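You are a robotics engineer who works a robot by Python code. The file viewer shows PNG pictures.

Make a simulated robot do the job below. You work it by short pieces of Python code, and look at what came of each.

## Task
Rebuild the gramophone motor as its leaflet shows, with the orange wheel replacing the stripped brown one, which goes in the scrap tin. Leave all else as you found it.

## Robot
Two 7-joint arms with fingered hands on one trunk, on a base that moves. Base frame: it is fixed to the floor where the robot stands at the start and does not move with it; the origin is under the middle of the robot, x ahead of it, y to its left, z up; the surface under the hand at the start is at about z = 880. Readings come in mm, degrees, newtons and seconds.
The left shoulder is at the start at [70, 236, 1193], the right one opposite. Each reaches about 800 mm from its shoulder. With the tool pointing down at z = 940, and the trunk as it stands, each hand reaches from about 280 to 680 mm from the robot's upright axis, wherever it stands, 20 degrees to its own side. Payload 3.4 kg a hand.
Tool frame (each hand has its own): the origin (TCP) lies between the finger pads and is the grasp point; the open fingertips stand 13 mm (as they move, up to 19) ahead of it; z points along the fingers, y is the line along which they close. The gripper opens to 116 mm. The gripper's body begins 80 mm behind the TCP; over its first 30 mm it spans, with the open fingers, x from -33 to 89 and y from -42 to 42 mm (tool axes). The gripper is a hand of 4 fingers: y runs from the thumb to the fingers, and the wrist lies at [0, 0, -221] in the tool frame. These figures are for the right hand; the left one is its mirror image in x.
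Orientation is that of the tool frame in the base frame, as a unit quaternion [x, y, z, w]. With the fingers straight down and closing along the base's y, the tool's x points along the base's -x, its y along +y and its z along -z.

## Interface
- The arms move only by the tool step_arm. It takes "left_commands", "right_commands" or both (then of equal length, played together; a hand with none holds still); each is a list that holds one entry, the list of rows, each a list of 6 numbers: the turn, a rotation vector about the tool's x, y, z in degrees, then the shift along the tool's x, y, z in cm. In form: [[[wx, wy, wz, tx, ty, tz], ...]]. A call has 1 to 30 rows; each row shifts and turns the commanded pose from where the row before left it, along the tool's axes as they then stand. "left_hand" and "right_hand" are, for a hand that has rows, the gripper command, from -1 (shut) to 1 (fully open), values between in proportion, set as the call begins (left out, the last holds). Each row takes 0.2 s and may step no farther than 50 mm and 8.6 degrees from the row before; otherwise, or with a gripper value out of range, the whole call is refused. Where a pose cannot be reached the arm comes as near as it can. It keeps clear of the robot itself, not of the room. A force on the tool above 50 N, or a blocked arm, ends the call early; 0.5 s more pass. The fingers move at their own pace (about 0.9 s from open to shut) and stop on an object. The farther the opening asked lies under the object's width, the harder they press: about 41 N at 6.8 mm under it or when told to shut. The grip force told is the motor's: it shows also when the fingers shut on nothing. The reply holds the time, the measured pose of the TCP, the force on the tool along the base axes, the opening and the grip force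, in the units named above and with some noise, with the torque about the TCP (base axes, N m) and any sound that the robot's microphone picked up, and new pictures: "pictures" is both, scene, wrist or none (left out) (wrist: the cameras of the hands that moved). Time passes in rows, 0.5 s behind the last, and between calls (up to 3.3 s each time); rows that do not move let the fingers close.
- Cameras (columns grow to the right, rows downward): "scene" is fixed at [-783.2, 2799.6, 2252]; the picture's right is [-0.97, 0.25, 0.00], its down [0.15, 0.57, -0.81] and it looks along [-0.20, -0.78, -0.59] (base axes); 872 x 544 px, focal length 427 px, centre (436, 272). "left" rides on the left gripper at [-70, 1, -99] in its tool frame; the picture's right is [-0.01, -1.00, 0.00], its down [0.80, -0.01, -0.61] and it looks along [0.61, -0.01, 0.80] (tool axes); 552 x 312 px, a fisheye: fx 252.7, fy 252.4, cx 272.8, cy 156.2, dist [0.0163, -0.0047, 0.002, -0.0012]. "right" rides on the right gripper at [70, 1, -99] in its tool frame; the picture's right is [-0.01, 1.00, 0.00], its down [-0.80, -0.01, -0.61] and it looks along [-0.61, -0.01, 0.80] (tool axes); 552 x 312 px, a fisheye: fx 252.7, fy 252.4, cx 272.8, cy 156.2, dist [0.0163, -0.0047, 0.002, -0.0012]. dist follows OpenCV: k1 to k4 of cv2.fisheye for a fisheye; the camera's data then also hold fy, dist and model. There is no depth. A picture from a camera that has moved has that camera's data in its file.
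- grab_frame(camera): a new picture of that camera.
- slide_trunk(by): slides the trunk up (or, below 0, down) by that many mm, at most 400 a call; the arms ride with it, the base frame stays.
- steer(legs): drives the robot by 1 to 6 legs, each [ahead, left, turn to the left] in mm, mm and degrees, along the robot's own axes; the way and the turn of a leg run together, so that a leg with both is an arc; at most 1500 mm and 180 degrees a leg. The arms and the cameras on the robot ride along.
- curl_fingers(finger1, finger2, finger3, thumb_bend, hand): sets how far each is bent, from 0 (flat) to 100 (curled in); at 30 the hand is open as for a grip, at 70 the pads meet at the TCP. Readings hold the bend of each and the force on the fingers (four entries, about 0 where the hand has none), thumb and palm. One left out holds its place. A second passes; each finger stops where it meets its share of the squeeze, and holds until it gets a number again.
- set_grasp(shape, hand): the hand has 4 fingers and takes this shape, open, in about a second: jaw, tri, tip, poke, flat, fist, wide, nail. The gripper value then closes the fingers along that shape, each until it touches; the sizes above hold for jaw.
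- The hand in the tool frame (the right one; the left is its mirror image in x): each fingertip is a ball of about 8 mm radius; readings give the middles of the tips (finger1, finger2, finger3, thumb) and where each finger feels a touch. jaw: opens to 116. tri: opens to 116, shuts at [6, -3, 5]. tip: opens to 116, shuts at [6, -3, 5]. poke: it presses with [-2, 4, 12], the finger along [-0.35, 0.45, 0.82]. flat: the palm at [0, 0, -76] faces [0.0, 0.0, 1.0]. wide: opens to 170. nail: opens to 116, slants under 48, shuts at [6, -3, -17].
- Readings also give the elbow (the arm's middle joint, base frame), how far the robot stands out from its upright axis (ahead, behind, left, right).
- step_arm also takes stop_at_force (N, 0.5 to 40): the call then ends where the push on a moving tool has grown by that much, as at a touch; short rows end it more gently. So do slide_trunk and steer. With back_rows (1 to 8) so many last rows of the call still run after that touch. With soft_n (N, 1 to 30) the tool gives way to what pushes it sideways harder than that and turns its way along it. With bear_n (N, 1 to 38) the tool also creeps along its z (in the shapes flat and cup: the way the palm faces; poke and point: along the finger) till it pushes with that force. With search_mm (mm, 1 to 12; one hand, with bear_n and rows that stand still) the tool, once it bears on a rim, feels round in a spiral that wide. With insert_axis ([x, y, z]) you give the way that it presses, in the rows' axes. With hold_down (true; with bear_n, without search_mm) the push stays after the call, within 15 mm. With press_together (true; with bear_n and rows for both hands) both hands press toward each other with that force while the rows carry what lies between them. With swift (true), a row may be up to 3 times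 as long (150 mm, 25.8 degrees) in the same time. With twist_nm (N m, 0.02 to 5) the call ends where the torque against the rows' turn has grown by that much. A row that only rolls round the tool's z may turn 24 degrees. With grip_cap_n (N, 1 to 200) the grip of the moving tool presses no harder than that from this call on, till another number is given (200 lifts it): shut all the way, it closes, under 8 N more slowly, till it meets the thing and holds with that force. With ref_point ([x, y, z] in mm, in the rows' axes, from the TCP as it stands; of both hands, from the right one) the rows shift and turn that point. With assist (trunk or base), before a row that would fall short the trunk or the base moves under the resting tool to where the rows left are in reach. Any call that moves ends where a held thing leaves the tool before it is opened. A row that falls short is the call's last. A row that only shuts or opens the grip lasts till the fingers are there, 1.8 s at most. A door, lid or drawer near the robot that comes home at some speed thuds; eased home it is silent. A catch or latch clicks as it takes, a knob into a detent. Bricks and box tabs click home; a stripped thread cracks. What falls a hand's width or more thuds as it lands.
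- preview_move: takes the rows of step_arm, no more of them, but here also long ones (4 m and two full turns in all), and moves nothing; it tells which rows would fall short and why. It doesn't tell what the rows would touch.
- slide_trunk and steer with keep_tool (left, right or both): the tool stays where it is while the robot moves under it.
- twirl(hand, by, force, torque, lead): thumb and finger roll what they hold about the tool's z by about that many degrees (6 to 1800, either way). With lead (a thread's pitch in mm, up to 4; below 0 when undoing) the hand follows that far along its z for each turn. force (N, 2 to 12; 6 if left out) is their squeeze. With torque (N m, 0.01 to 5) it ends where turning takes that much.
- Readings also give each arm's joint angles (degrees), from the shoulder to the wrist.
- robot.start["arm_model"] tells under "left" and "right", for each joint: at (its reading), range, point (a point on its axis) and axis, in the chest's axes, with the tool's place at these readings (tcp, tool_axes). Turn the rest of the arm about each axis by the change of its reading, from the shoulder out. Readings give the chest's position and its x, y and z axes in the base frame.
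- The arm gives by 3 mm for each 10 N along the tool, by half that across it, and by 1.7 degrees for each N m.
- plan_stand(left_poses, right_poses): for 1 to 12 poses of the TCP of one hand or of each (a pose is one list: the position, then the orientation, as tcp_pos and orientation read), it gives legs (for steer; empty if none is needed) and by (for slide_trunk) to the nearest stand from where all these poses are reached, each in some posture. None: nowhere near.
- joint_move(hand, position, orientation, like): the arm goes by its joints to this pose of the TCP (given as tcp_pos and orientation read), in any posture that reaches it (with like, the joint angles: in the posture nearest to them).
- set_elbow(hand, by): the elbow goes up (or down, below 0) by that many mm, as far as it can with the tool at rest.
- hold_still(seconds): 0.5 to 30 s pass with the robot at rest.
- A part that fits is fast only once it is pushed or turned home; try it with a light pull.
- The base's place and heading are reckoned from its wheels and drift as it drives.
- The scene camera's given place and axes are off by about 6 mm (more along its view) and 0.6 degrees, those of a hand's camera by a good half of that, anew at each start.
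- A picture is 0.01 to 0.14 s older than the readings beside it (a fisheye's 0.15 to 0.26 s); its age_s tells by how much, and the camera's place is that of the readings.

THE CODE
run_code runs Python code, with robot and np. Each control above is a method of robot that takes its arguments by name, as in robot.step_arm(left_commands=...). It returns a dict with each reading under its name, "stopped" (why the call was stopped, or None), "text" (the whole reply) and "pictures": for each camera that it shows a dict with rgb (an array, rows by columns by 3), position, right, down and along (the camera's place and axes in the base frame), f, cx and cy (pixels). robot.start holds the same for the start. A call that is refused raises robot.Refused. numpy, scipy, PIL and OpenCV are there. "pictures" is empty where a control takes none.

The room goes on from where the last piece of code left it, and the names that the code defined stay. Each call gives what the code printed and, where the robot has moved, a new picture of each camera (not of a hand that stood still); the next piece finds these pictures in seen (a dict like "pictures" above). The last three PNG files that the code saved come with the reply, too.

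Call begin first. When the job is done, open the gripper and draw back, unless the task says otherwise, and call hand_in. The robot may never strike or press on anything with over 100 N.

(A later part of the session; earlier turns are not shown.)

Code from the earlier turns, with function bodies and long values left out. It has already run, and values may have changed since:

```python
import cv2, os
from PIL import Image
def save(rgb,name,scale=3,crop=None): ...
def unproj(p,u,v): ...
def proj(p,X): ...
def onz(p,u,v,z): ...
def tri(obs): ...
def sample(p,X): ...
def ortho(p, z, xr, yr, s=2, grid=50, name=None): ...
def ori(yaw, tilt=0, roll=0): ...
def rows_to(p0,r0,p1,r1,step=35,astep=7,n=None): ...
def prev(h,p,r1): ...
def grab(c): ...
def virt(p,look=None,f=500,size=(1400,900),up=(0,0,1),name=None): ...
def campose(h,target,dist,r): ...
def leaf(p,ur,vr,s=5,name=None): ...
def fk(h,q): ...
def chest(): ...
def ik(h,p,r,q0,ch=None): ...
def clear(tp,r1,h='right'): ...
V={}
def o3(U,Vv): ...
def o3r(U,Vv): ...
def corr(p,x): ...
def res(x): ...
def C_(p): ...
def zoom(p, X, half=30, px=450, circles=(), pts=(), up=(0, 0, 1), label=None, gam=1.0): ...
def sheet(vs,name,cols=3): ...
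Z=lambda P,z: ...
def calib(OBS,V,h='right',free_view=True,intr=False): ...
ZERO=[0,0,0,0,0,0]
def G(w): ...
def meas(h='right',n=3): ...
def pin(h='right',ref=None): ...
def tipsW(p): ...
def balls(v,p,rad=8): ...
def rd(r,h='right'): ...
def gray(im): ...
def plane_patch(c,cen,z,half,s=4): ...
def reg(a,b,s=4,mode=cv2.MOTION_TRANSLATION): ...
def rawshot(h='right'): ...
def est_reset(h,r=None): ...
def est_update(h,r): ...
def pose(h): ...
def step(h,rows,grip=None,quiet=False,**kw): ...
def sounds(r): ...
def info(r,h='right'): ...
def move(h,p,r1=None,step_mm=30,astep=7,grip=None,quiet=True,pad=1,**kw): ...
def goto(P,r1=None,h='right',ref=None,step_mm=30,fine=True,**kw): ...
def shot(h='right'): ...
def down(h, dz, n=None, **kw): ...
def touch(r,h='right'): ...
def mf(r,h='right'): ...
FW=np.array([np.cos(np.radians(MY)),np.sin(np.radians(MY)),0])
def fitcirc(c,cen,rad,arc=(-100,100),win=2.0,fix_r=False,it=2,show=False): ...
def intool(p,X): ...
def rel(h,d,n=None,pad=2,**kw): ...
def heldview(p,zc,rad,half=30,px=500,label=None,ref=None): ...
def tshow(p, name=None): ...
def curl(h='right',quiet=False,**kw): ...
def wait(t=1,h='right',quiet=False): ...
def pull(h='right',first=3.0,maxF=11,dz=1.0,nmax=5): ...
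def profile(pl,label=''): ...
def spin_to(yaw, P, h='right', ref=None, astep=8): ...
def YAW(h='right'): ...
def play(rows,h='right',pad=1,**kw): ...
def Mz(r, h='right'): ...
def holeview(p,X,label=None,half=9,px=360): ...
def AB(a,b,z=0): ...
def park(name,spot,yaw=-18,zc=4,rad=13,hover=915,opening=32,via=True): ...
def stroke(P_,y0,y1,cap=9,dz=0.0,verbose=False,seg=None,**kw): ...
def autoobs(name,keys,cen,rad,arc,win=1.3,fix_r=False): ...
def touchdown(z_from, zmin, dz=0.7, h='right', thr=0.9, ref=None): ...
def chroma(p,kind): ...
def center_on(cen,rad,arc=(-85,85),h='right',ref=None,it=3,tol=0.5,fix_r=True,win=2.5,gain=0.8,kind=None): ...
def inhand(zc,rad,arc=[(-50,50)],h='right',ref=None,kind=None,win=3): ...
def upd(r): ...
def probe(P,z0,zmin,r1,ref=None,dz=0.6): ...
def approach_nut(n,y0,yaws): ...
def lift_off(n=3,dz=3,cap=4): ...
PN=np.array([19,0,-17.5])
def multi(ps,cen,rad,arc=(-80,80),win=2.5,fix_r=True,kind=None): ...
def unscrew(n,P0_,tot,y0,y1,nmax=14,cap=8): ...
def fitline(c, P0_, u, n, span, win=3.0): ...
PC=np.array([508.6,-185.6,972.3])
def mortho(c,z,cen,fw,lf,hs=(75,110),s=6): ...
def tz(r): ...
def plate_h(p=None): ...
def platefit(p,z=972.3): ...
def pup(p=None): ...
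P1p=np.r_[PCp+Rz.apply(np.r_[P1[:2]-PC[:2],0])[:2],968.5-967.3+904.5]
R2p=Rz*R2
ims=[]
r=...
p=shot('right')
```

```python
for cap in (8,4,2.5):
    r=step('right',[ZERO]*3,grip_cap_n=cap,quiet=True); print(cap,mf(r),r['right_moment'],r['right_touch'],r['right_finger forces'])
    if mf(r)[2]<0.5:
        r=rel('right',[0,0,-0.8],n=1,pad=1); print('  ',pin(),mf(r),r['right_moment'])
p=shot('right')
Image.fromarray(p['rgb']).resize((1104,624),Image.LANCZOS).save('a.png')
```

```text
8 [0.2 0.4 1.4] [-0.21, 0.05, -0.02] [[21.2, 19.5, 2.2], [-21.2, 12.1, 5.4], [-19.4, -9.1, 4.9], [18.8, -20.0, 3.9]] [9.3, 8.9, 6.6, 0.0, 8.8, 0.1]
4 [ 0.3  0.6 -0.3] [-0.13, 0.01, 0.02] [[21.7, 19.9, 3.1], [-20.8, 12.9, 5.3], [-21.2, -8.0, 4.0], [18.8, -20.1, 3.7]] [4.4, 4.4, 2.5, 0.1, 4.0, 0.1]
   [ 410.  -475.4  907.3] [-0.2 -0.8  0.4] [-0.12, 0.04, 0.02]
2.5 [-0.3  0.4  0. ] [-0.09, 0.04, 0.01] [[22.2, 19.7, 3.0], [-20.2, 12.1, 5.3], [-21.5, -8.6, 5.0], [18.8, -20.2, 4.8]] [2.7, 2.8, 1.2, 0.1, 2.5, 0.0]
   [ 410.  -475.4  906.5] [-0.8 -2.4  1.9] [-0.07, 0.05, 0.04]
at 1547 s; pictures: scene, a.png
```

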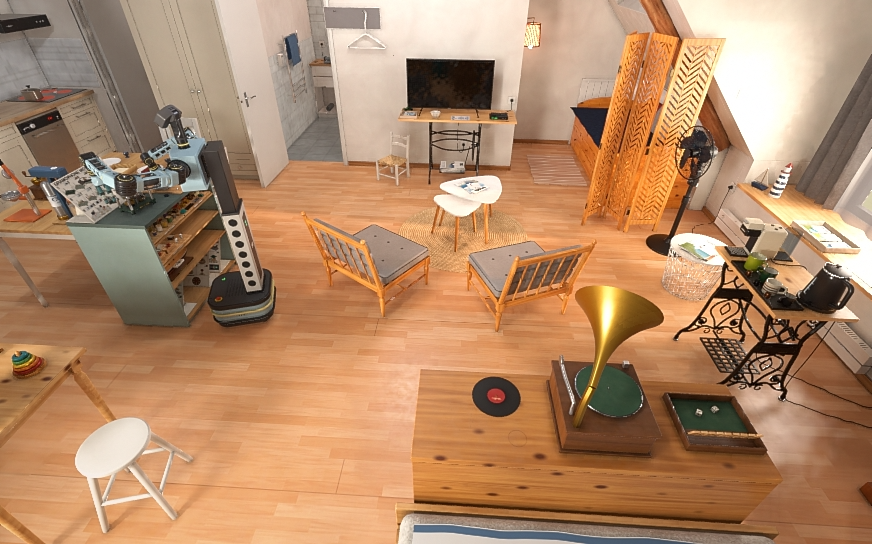

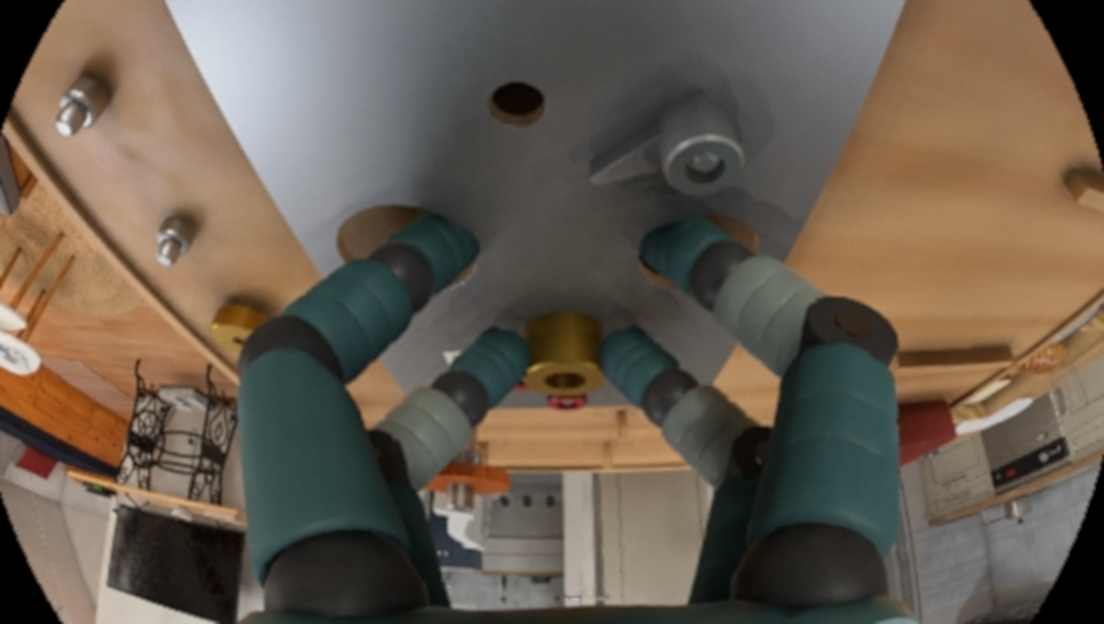

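```python
r=step('right',[ZERO]*5,grip=G(48),quiet=True); print(mf(r),r['right_moment'],r.get('right_touch'),r['right_finger forces'])
pa=shot('right'); V['plpark3']=pa
r=rel('right',[0,0,2],n=1,pad=1); print(mf(r),r['right_finger forces'])
if max(r['right_finger forces'])<0.6:
    r=down('right',-20,n=8,stop_at_force=2.0,quiet=True); print(mf(r),r['right_finger forces'])
    if not r['stopped']: r=rel('right',[0,0,35],n=4,pad=1)
p=shot('right'); V['plpark4']=p
Image.fromarray(pa['rgb']).resize((1104,624),Image.LANCZOS).save('a.png')
Image.fromarray(p['rgb']).resize((1104,624),Image.LANCZOS).save('b.png')
```

```text
[ 0.1  0.1 -0.3] [0.04, 0.01, 0.0] None [0.0, 0.0, 0.0, 0.0, 0.0, 0.0]
[ 0.6  0.  -0.2] [0.1, 0.0, 0.1, 0.0, 0.0, 0.0]
[ 0.1 -0.3  0.3] [0.1, 0.0, 0.1, 0.0, 0.0, 0.0]
at 1554 s; pictures: scene, right, a.png, b.png
```

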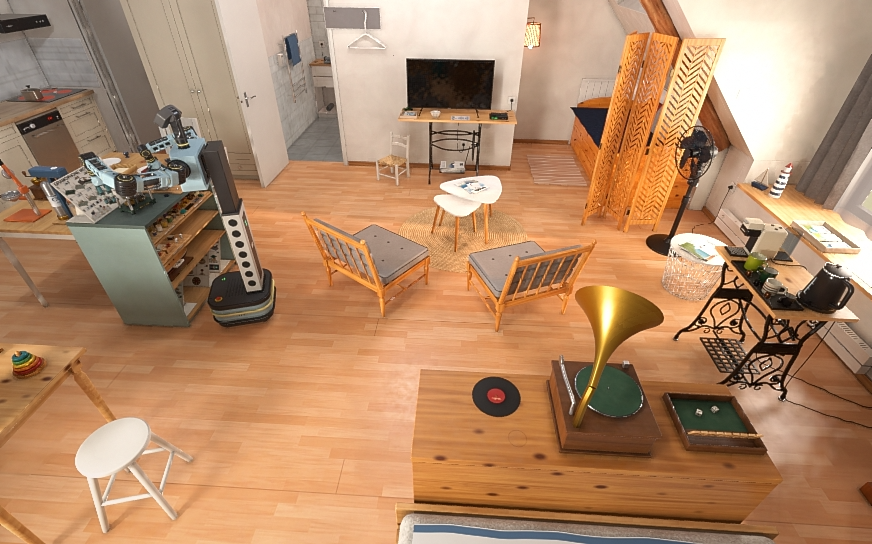

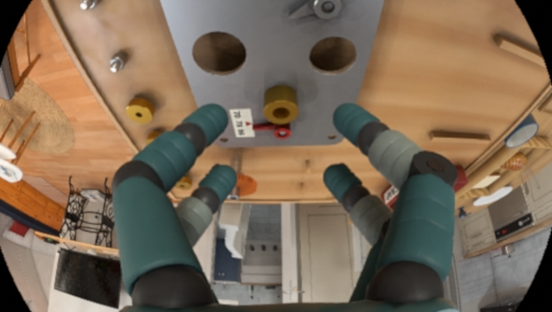

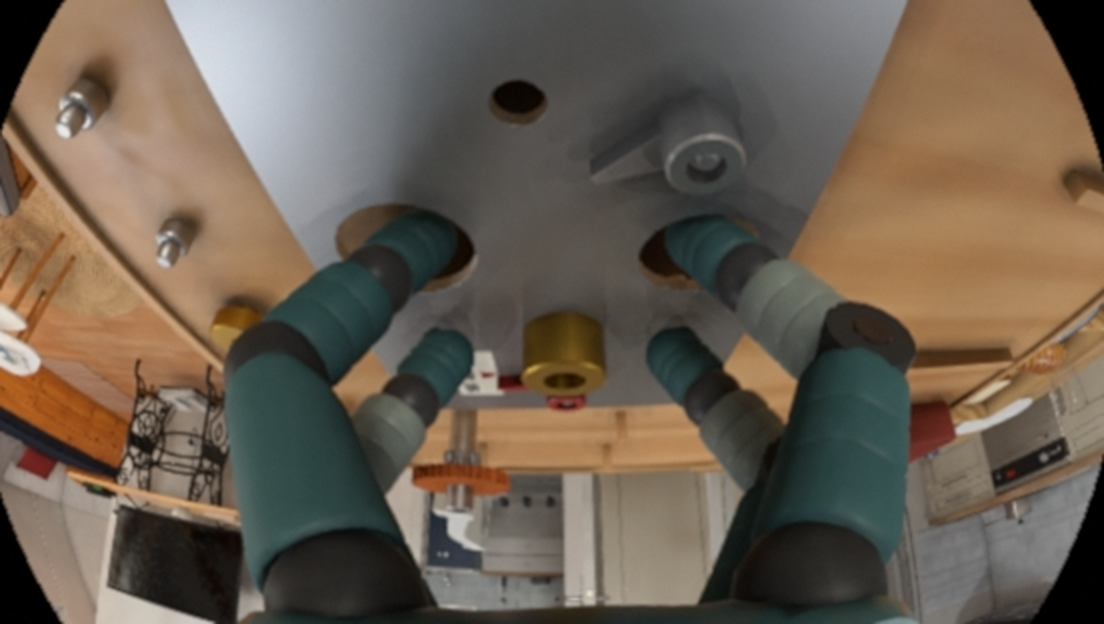

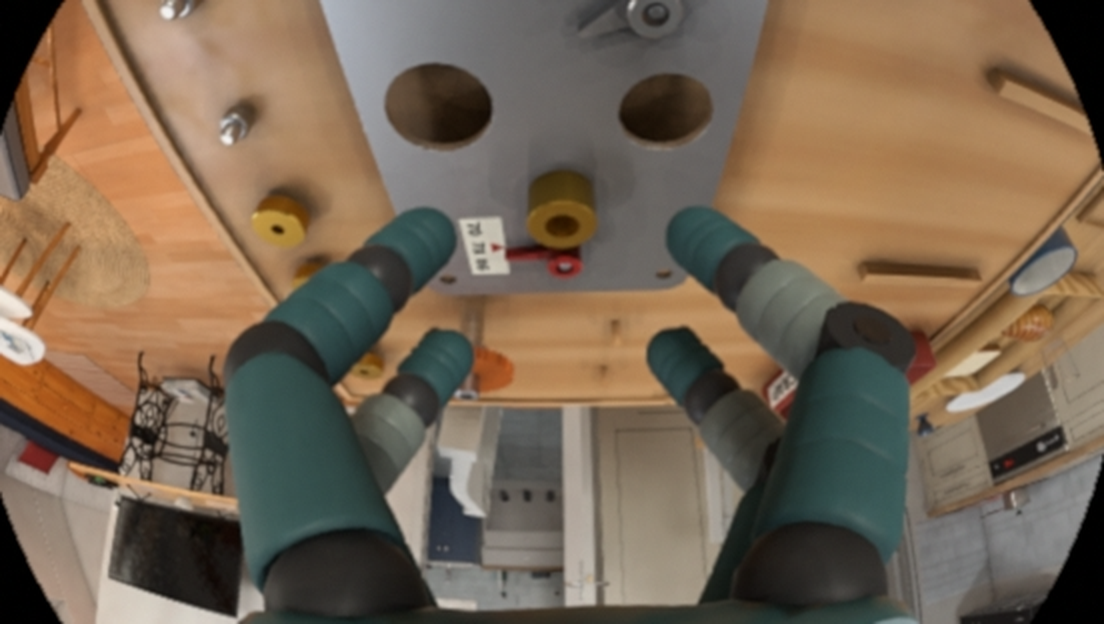

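```python
r=rel('right',[0,0,100],n=5,pad=0)
r=step('right',[ZERO]*2,grip=1,quiet=True)
O0=np.zeros(3)
r=goto([515,-215,1075],ori(-122.55),ref=O0,step_mm=25); pA=shot('right'); V['open1']=pA
r=play(spin_to(-32.55,[505,-190,1070],ref=O0),pad=2); pB=shot('right'); V['open2']=pB
print(r['right_joint angles'])
vs=[zoom(C_(q),[508,-186,945],105,900) for q in (pA,pB)]
sheet(vs,'a.png',2)
```

```text
[94.8, 43.8, -89.2, 93.9, 93.8, -93.9, -7.1]
at 1565 s; pictures: scene, right, a.png
```

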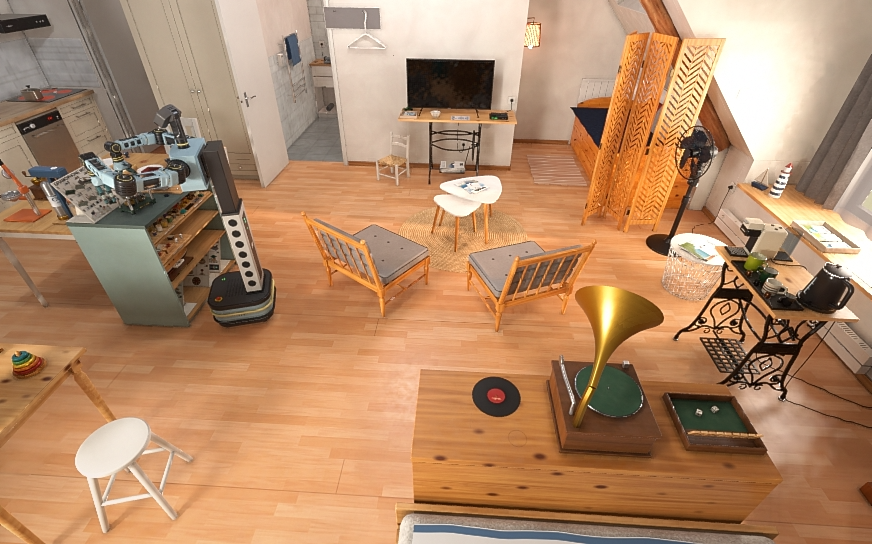

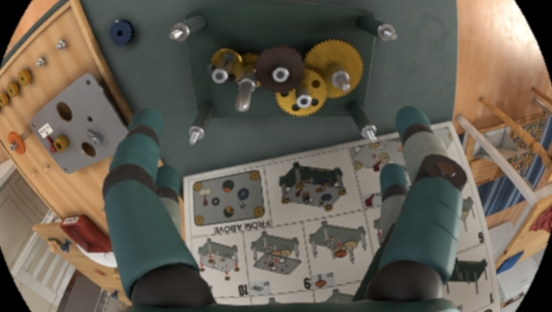

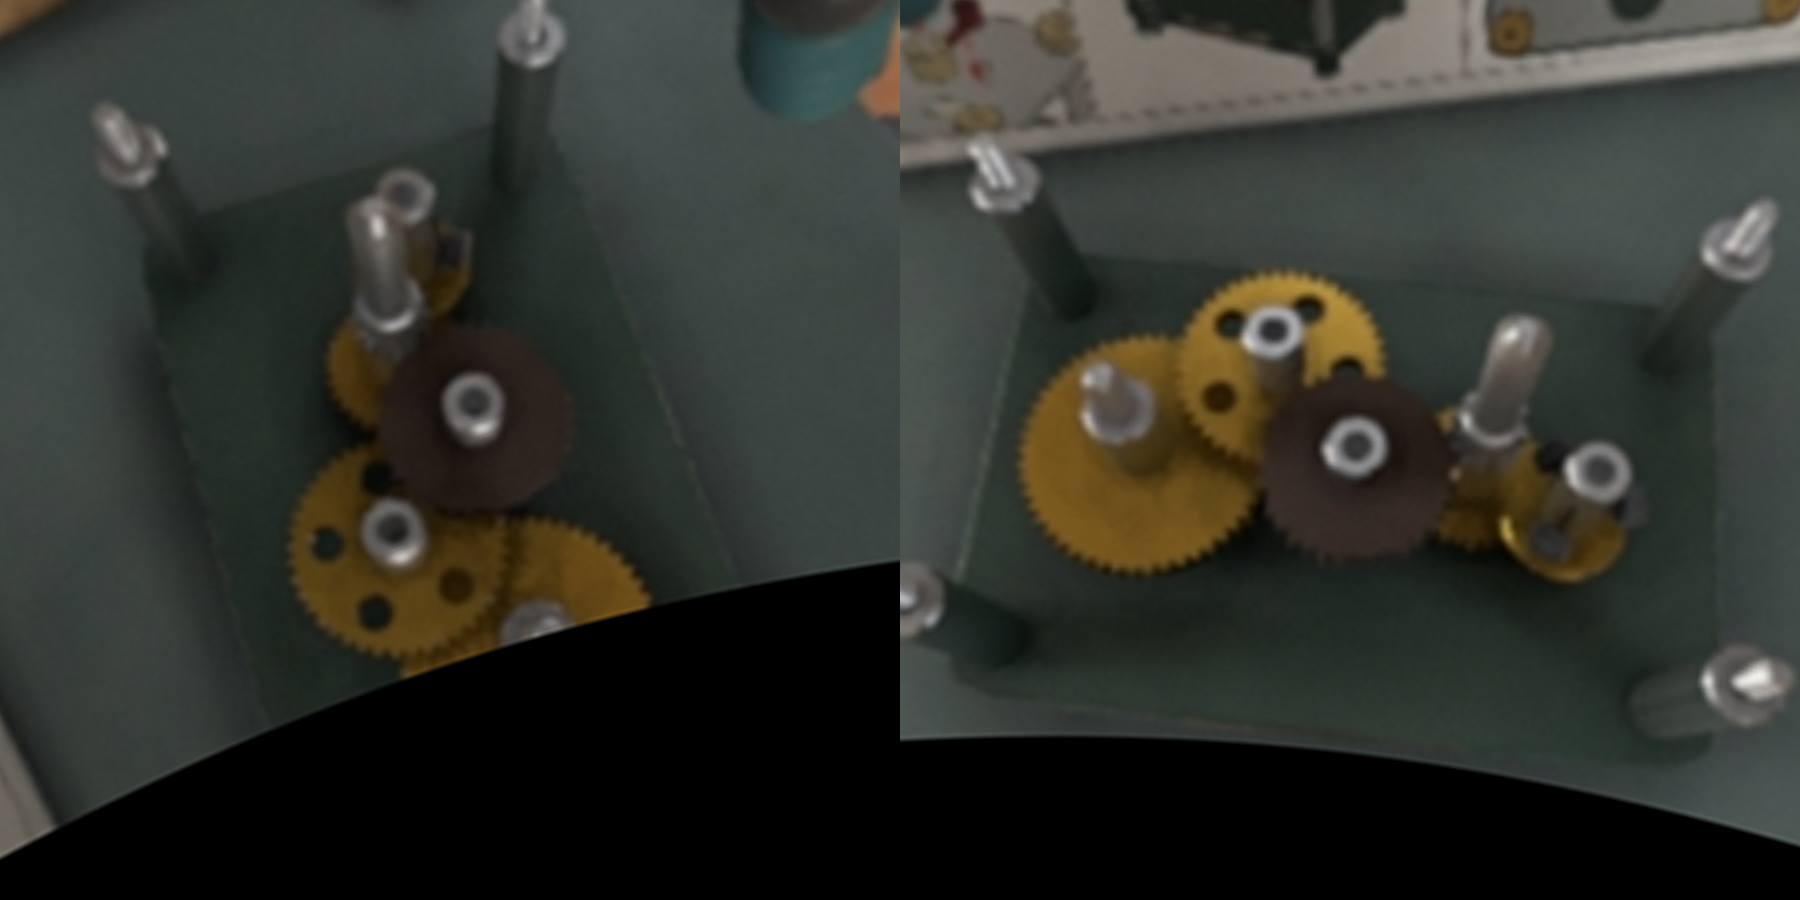

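```python
def zpix(v,u,w): return (v,(u,w))
vA,vB=vs
def ray(v,u,w):
    d=v['along']+v['right']*(u-v['cx'])/v['f']+v['down']*(w-v['cy'])/v['f']; return v['position'],d/np.linalg.norm(d)
def tri2(*obs):
    A=np.zeros((3,3)); b=np.zeros(3); rs=[ray(*o) for o in obs]
    for o,d in rs: M=np.eye(3)-np.outer(d,d); A+=M; b+=M@o
    X=np.linalg.solve(A,b); return X,[round(float(np.linalg.norm(np.cross(X-o,d))),2) for o,d in rs]
print('brown hub',tri2((vA,473,402),(vB,1355-900,446)))
print('2nd hub',tri2((vA,393,529),(vB,1273-900,331)))
print('gov',tri2((vA,405,195),(vB,1599-900,471)))
print('brown disc',tri2((vA,475,419),(vB,1360-900,468)))
```

```text
brown hub (array([ 501.3, -184.5,  968.4]), [0.65, 0.65])
2nd hub (array([ 532.9, -180.2,  968.4]), [0.55, 0.55])
gov (array([ 473.7, -226.6,  969.3]), [0.25, 0.25])
brown disc (array([ 500.6, -184.8,  953.9]), [0.0, 0.0])
at 1565 s; pictures: none, as the robot has not moved
```

```python
r3=ori(-32.55,25)
tp=campose('right',[501,-184.6,940],150,r3); print(tp,clear(tp,r3))
tp=np.array(tp); 
# keep tips above the spindle
pts=[tp+r3.apply([x,y,5]) for x in (19,-19) for y in (66,-66)]; print(np.round(pts))
prev('right',tp,r3)
```

```text
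[ 478.  -169.4  949.5] (np.float64(138.3385598208555), np.float64(926.5130300501065))
[[ 501. -106.  937.]
 [ 430. -217.  937.]
 [ 530. -124.  953.]
 [ 459. -235.  953.]]
every row is in reach
right fingertips at the last pose, as now bent (base frame): [[501.0, -106.0, 936.0], [530.0, -124.0, 953.0], [459.0, -236.0, 952.0], [431.0, -218.0, 937.0]]
at 1565 s; pictures: scene
```

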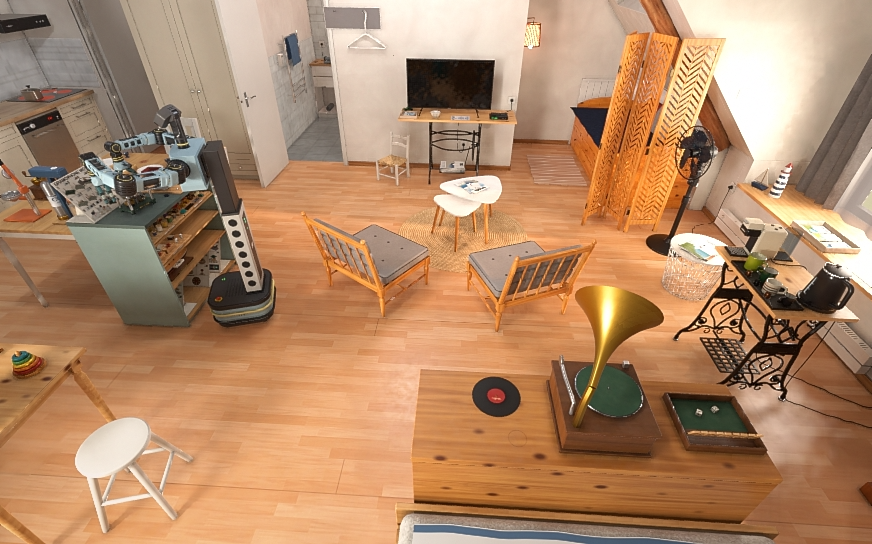

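```python
r3=ori(-32.55,15); tp=Z(PC,935)-112*FW
prev('right',tp,r3)
r=goto(Z(tp,1070),r3,ref=O0,step_mm=25,fine=False,pad=0); r=goto(tp,r3,ref=O0,step_mm=20,pad=2); info(r)
pC=shot('right'); V['open3']=pC
v=zoom(C_(pC),[505,-186,940],85,1000,gam=0.7); sheet([v],'a.png',1)
r=goto(Z(tp,1040),r3,ref=O0,step_mm=25,fine=False,pad=2); pD=shot('right'); V['open4']=pD
v=zoom(C_(pD),[505,-186,940],85,1000,gam=0.7); sheet([v],'b.png',1)
v1=zoom(C_(V['plpark3']),[329.4,-597,920],45,600,gam=0.8); v2=zoom(C_(V[6]),[329.4,-597,930],45,600,gam=0.8); sheet([v1,v2],'c.png',2)
```

```text
every row is in reach
right fingertips at the last pose, as now bent (base frame): [[435.0, -61.0, 924.0], [466.0, -81.0, 934.0], [396.0, -192.0, 934.0], [365.0, -173.0, 924.0]]
r t 1568.2 pos [415.6, -126.0, 934.2] yaw -32.4 F [0.48, 0.47, -0.66] M [-0.01, -0.03, 0.0] w 115.7 gf 0.0 ff [0.0, 0.1, 0.0, 0.0, 0.0, 0.0] stop None
at 1571 s; pictures: scene, right, a.png, b.png, c.png
```

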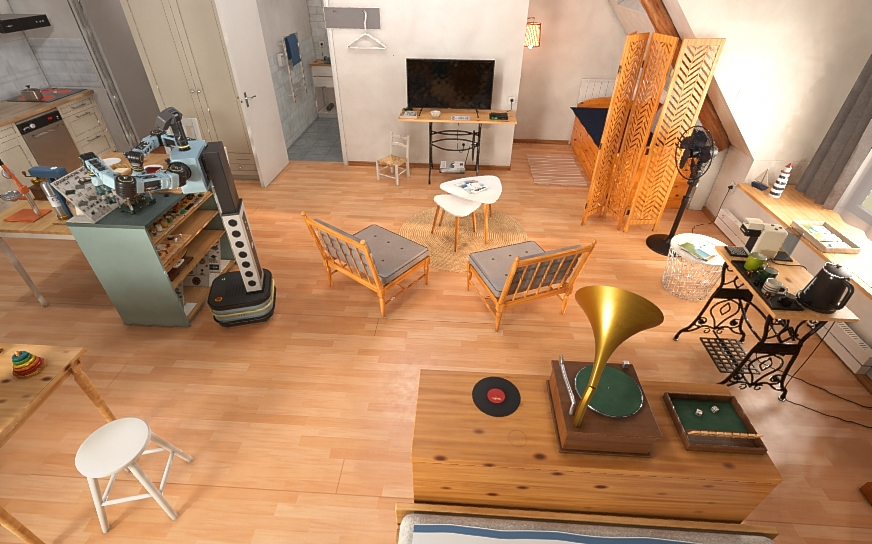

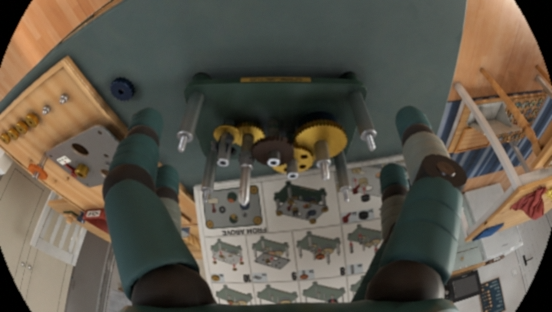

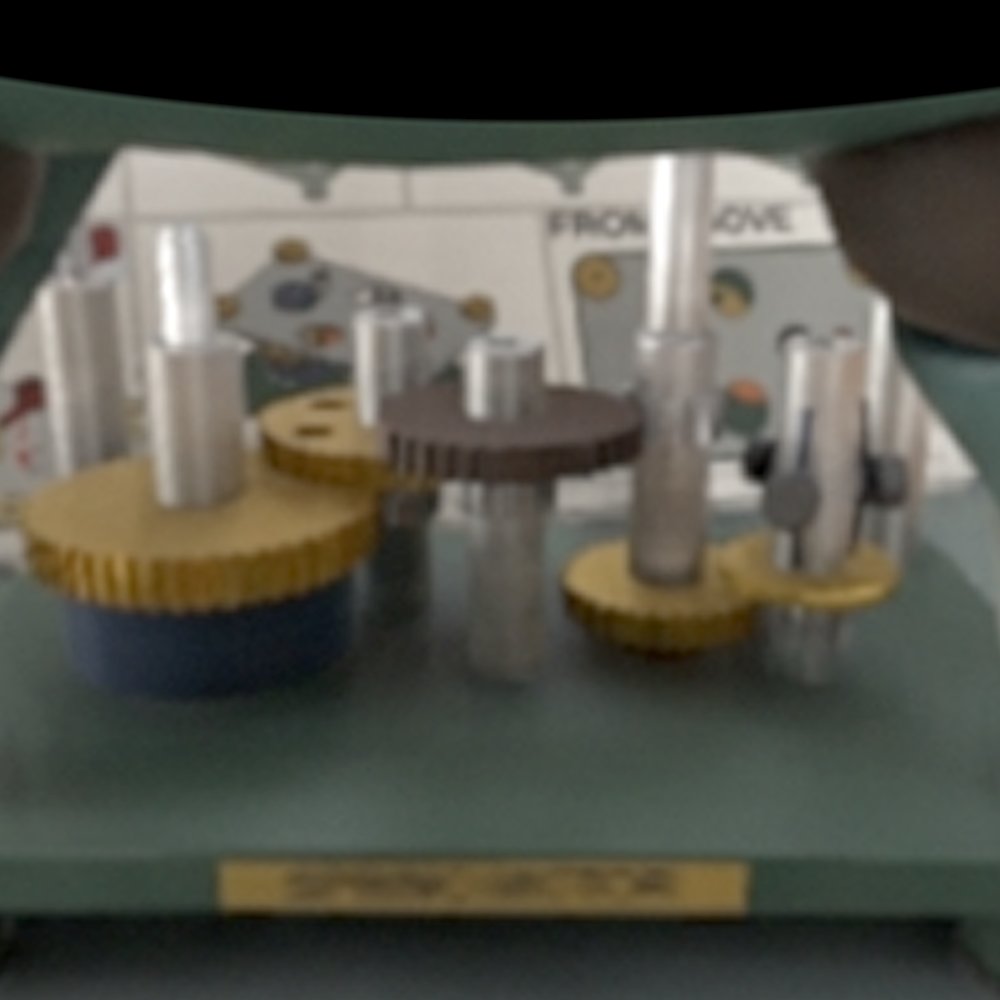

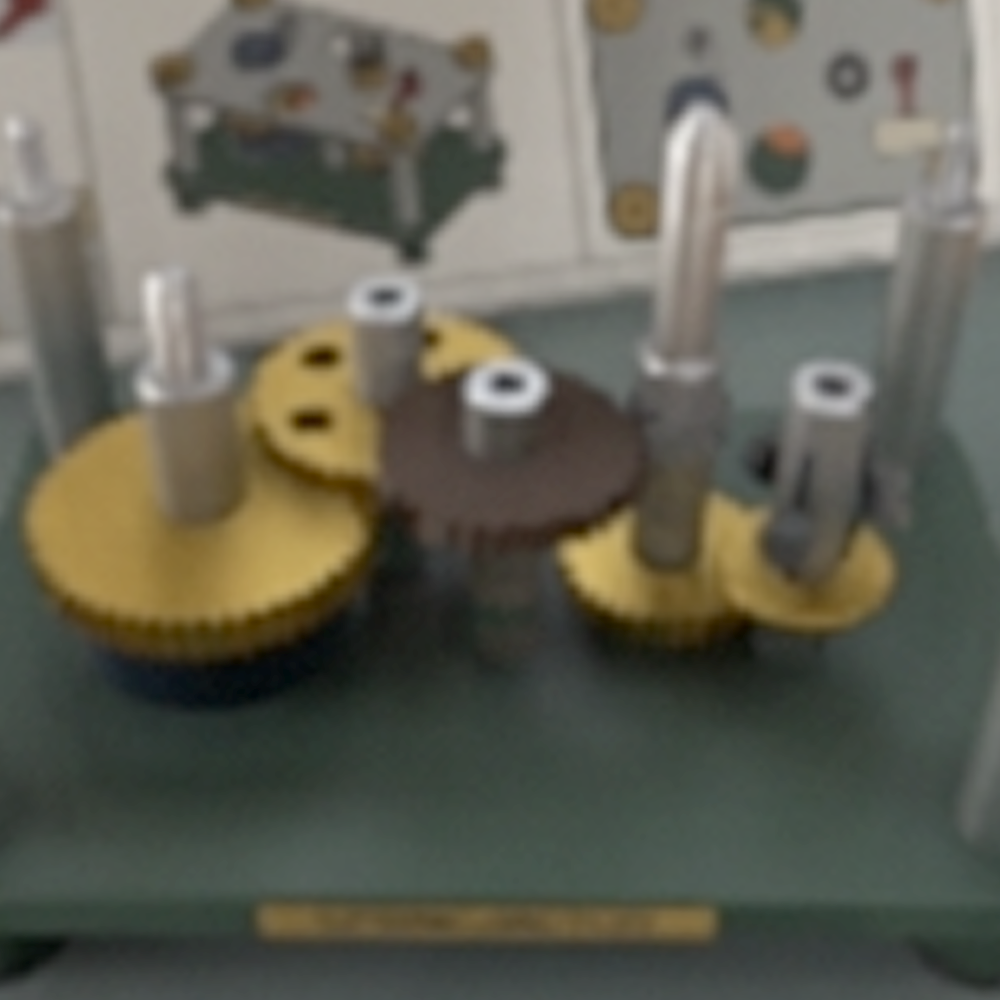

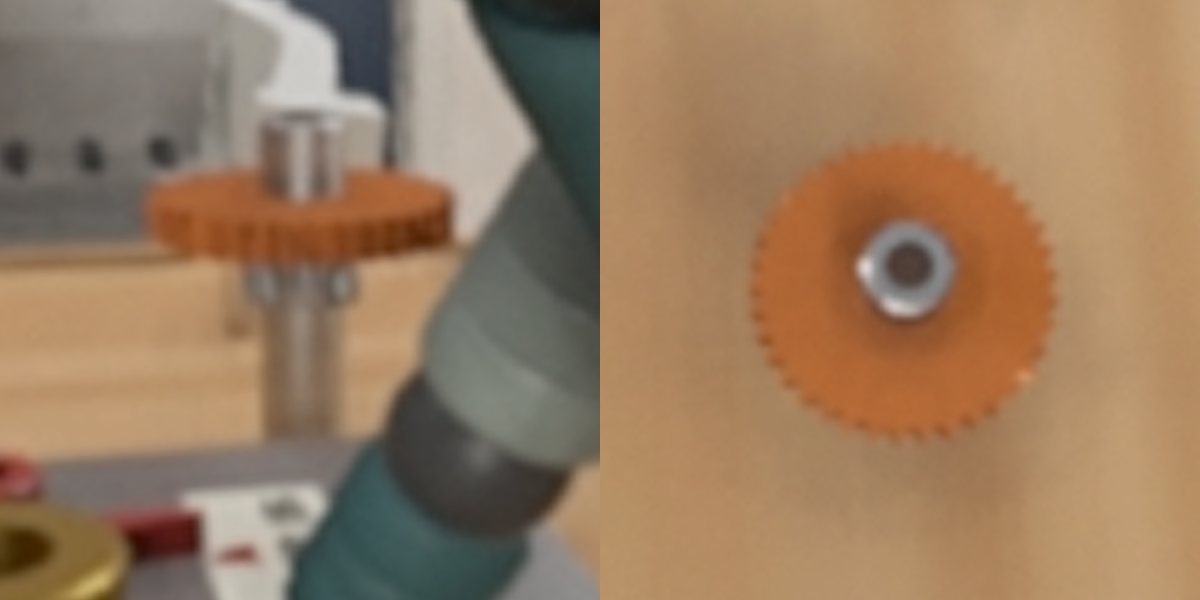

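```python
BH=multi([V['open1'],V['open2'],V['open4']],[501,-184.6,968],6,arc=(-80,80),win=2.0,fix_r=False)
BD=multi([V['open1'],V['open2'],V['open4']],[501,-184.6,956],22,arc=(-60,60),win=2.5,fix_r=False,kind='gold')
r=goto([490,-170,1075],ori(-32.55),ref=O0,step_mm=20,fine=False,pad=0)
r=play(spin_to(120,[501,-184.6,1075],ref=PN),pad=1); print(r['right_joint angles'])
r=upd(robot.set_grasp(shape='nail',hand='right'))
for w in (30,22,14):
    r=step('right',[ZERO]*4,grip=G(w),grip_cap_n=8,quiet=True); print(w,r['right_grip_width'],r['right_fingertips'])
p=shot('right'); c=C_(p)
sheet([zoom(c,p['tcp']+p['rot'].apply([19,0,-10]),35,700,up=tuple(p['rot'].apply([0,0,-1]))),zoom(c,BH,45,700,[(BH,6)],up=tuple(p['rot'].apply([-1,0,0])))],'a.png',2)
```

```text
multi [ 501.5 -184.7  968. ] [([501.4, -185.1], 6.49, 0.06), ([501.5, -184.2], 6.17, 0.05), ([501.3, -184.9], 5.78, 0.11)]
multi [ 498.9 -182.9  958.5] [([500.0, -184.2], 20.71, 0.17), ([496.7, -182.0], 23.87, 0.23), ([500.8, -183.2], 19.43, 0.2)]
[94.3, 42.4, -88.4, 97.3, 93.5, -94.0, -155.2]
30 29.6 [[19.0, 22.9, -17.6], [-19.1, 22.9, -16.7], [-19.2, -23.0, -17.1], [18.7, -23.4, -17.7]]
22 22.3 [[19.6, 19.5, -17.1], [-19.0, 19.6, -17.9], [-18.7, -19.3, -17.0], [18.0, -18.9, -17.0]]
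14 14.4 [[19.6, 15.2, -17.9], [-18.8, 15.4, -17.7], [-18.9, -15.5, -18.3], [18.7, -15.5, -16.4]]
at 1584 s; pictures: scene, right, a.png
```

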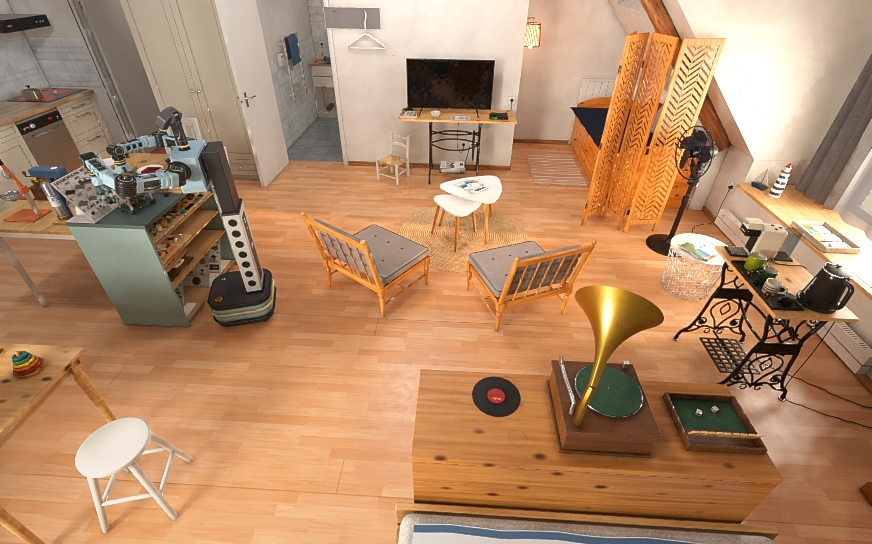

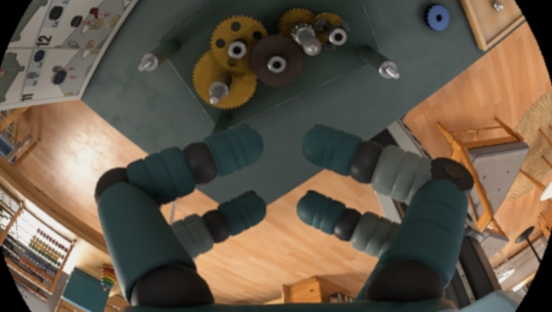

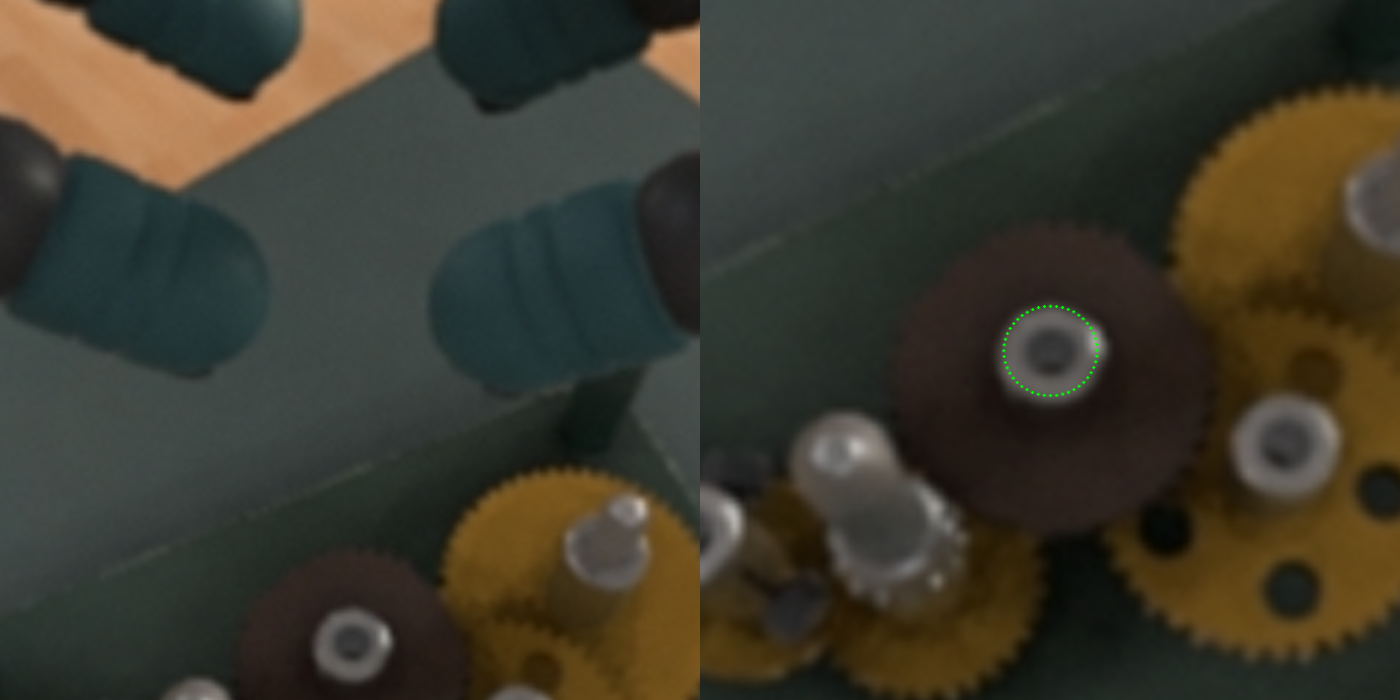

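```python
r=step('right',[ZERO]*3,grip=G(21),quiet=True)
r=goto(Z(BH,990),ori(123),ref=PN,step_mm=12); info(r)
p,X=center_on(Z(BH,968),6.1,arc=(-85,85),ref=PN,win=2.0)
r=rel('right',[0,0,-17],n=5,pad=2); print(mf(r),r['right_finger forces'])
p,X=center_on(Z(X,968),6.1,arc=(-85,85),ref=PN,win=2.0); BH2=X
touchdown(pin('right',PN)[2],963,dz=0.8,ref=PN)
p=shot('right'); c=C_(p); V['br_td']=p
sheet([zoom(c,Z(X,963),35,800)],'a.png',1)
```

```text
r t 1587.1 pos [490.2, -168.5, 971.4] yaw 122.8 F [-0.4, 0.3, 0.0] M [-0.02, 0.02, 0.02] w 21.4 gf 0.0 ff [0.0, 0.0, 0.0, 0.1, 0.0, 0.0] stop None
  seen at [ 501.1 -184.4  968. ] r 6.1 fit 0.08 off [0.35, 0.09, 0.0] pinch z 989.4
[0.2 0.  0. ] [0.0, 0.1, 0.1, 0.0, 0.1, 0.1]
  seen at [ 500.3 -184.6  968. ] r 6.1 fit 0.09 off [-0.07, -0.84, 0.0] pinch z 972.8
  seen at [ 500.6 -184.3  968. ] r 6.1 fit 0.09 off [-0.14, 0.18, 0.0] pinch z 972.8
  touch at [ 501.4 -185.1  964.8] [-0.3  0.2  1.5] [0.5, 0.1, 0.1, 0.0, 1.0, 0.0] [[21.2, 16.5, -7.8], None, None, [16.7, -17.2, -7.6]]
at 1599 s; pictures: scene, right, a.png
```

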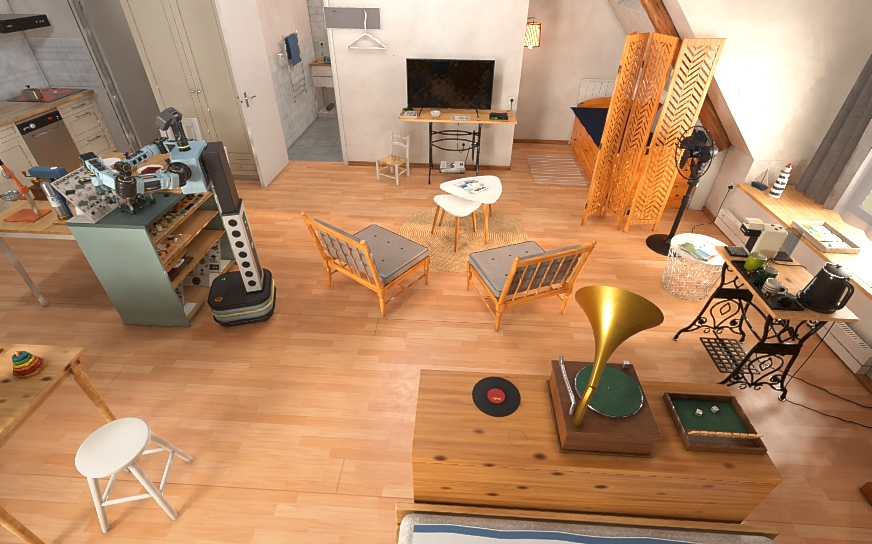

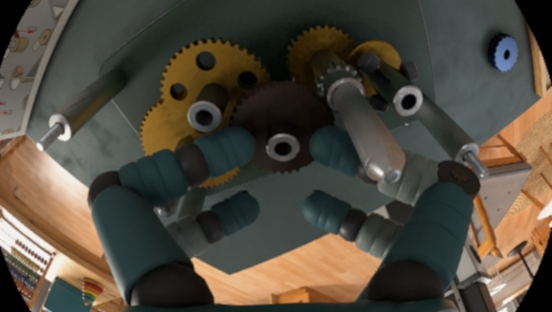

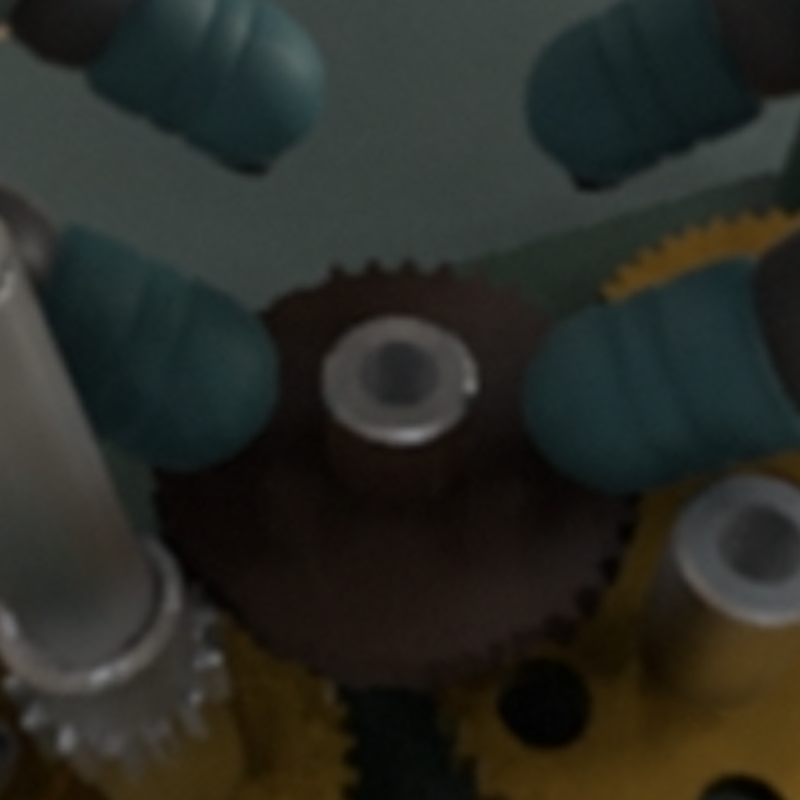

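```python
r=step('right',[ZERO]*6,grip=-1,grip_cap_n=6,quiet=True); print(mf(r),r['right_finger forces'],r['right_touch'],r['right_fingertips'])
p,v0,x0=inhand(3.2,6.1,ref=PN,win=2)
BRP=pose('right'); print(pin('right',PN))
for k in range(4):
    r=rel('right',[0,0,1.0],n=1,pad=2); F=mf(r); print(pin('right',PN),F,r['right_finger forces'],r['right_touch'])
    if F[2]<-3.5: break
p,v1,x1=inhand(3.2,6.1,ref=PN,win=2)
sheet([v0,v1],'a.png',2)
```

```text
[0.1 0.  1.1] [4.5, 0.0, 0.0, 0.1, 4.9, 0.0] [[17.6, 6.8, -18.3], None, None, [18.1, -5.2, -16.9]] [[18.3, 13.4, -18.0], [-19.3, 5.9, -18.5], [-19.1, -5.4, -19.0], [19.4, -11.2, -17.9]]
  in hand [ 18.3   1.2 -20.7] 0.03 touch [[17.6, 7.3, -17.6], [18.2, -4.9, -16.5]] F [0.54, 0.5, -0.22] ff [4.5, 0.0, 0.0, 0.0, 4.9, 0.0]
[ 501.4 -185.1  964.8]
[ 501.3 -185.1  965.7] [ 0.3 -0.1 -0.8] [4.3, 0.1, 0.1, 0.0, 5.0, 0.1] [[18.4, 7.3, -17.9], None, None, [19.1, -5.2, -18.2]]
[ 501.3 -185.   966.5] [ 0.4 -0.1 -0.5] [4.6, 0.1, 0.0, 0.0, 4.6, 0.0] [[18.2, 7.0, -18.3], None, None, [19.2, -6.0, -17.6]]
[ 501.2 -184.9  967.4] [ 0.  -0.1 -0.7] [4.5, 0.0, 0.0, 0.0, 4.8, 0.0] [[17.6, 7.8, -19.1], None, None, [19.2, -5.3, -17.7]]
[ 501.2 -184.8  968.4] [ 0.3 -0.2 -0.2] [4.6, 0.0, 0.0, 0.0, 4.7, 0.0] [[18.6, 6.5, -17.6], None, None, [19.8, -5.6, -18.1]]
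  in hand [ 18.3   1.2 -20.7] 0.05 touch [[17.5, 6.8, -17.8], [18.7, -4.9, -18.0]] F [0.03, 0.13, -0.13] ff [4.6, 0.0, 0.0, 0.0, 4.5, 0.0]
at 1604 s; pictures: scene, right, a.png
```

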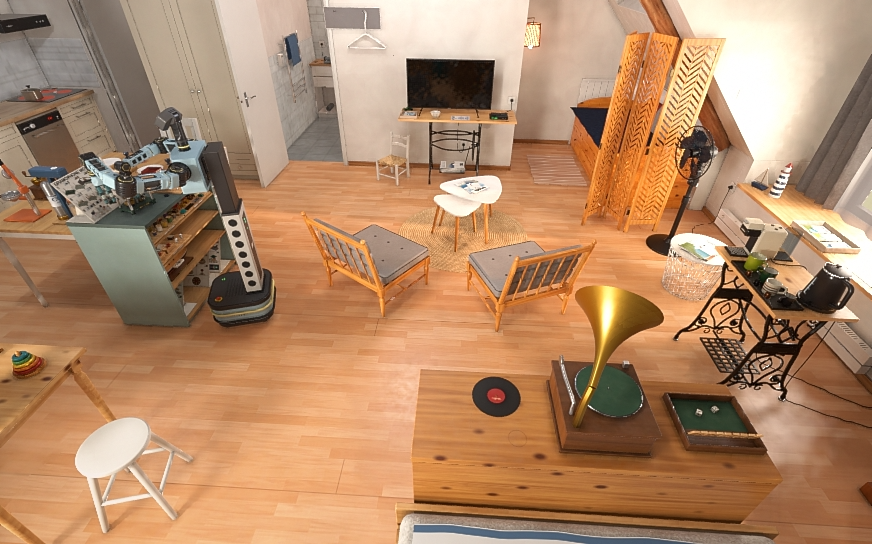

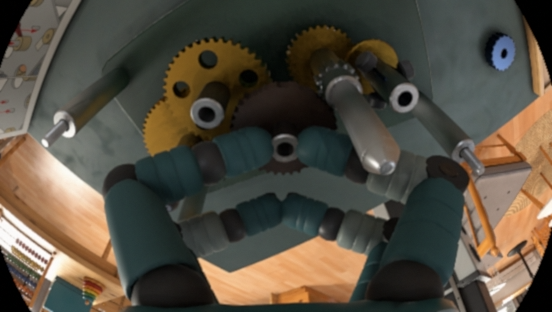

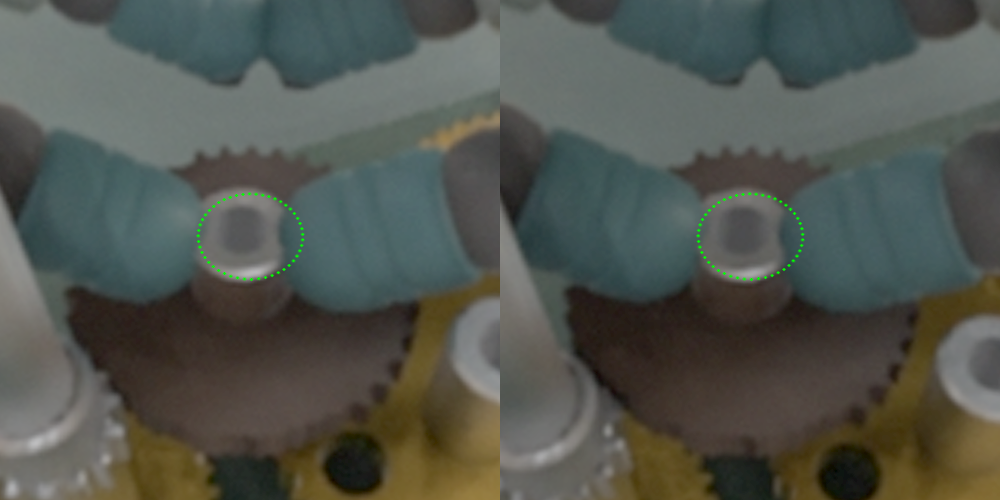

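```python
vs=[]
for k in range(13):
    r=rel('right',[0,0,5],n=2,pad=2); F=mf(r); print(pin('right',PN),F,r['right_finger forces'][0],r['right_finger forces'][4],r['right_touch'][0],r['right_touch'][3])
    if F[2]<-2.5 or np.linalg.norm(F[:2])>2.2 or r['right_finger forces'][0]<2: break
    if k in (3,8,12):
        p,v,x=inhand(3.2,6.1,ref=PN,win=2); vs.append(v); V['brl%d'%k]=p
sheet(vs,'a.png',3)
```

```text
[ 501.2 -184.7  973.3] [-0.  -0.3 -0.3] 4.6 4.7 [17.4, 6.8, -17.7] [19.6, -5.0, -17.5]
[ 501.2 -184.7  978.3] [ 0.   0.3 -0.4] 4.3 4.7 [17.8, 6.9, -17.5] [18.7, -5.0, -18.3]
[ 501.2 -184.4  983.2] [ 0.5  0.1 -0.7] 4.3 4.8 [18.2, 7.3, -18.5] [19.3, -5.5, -17.9]
[ 501.3 -184.6  988. ] [ 0.   0.6 -0.4] 4.5 4.5 [18.0, 7.0, -17.4] [19.2, -5.6, -17.6]
  in hand [ 18.5   1.2 -20.7] 0.06 touch [[17.9, 7.0, -18.1], [17.7, -4.6, -16.7]] F [0.13, 0.16, 0.03] ff [4.4, 0.0, 0.0, 0.0, 4.8, 0.0]
[ 501.2 -184.5  993.1] [-0.1  0.1 -0.7] 4.4 4.6 [17.9, 6.6, -17.8] [19.0, -5.0, -17.6]
[ 501.3 -184.7  998.1] [ 0.2  0.1 -0.4] 4.4 4.5 [17.5, 7.4, -18.2] [19.2, -4.7, -18.1]
[ 501.3 -184.8 1003.1] [-0.4  0.4 -0.1] 4.5 4.5 [17.9, 7.1, -18.1] [18.6, -5.1, -17.6]
[ 501.4 -184.7 1008.2] [-0.4  0.  -0.3] 4.4 4.5 [18.1, 7.3, -18.3] [18.5, -4.8, -17.5]
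[ 501.3 -184.8 1013.2] [ 0.1 -0.   0. ] 4.6 4.5 [18.2, 7.6, -19.2] [19.0, -4.7, -17.6]
  in hand [ 18.5   1.2 -20.7] 0.04 touch [[17.7, 7.6, -18.6], [19.4, -4.1, -18.6]] F [-0.13, 0.01, -0.48] ff [4.5, 0.0, 0.0, 0.0, 4.5, 0.0]
[ 501.2 -184.7 1018.3] [ 0.1  0.2 -0.5] 4.7 4.9 [18.8, 7.3, -17.2] [18.8, -5.5, -17.6]
[ 501.5 -184.7 1023.3] [-0.3 -0.  -0.2] 4.7 4.7 [18.0, 6.7, -17.2] [19.3, -4.9, -17.8]
[ 501.4 -184.7 1028.4] [-0.3 -0.6 -0.6] 5.1 5.1 [17.7, 5.7, -18.4] [19.5, -5.1, -17.7]
[ 501.5 -184.8 1033.5] [-0.2 -0.4 -0.2] 5.2 5.1 [17.7, 6.4, -17.2] [18.8, -5.1, -17.2]
  in hand [ 18.6   0.8 -20.7] 0.05 touch [[18.0, 6.4, -18.2], [19.9, -5.2, -18.3]] F [-0.01, 0.38, -0.87] ff [5.1, 0.0, 0.0, 0.1, 5.1, 0.0]
at 1618 s; pictures: scene, right, a.png
```

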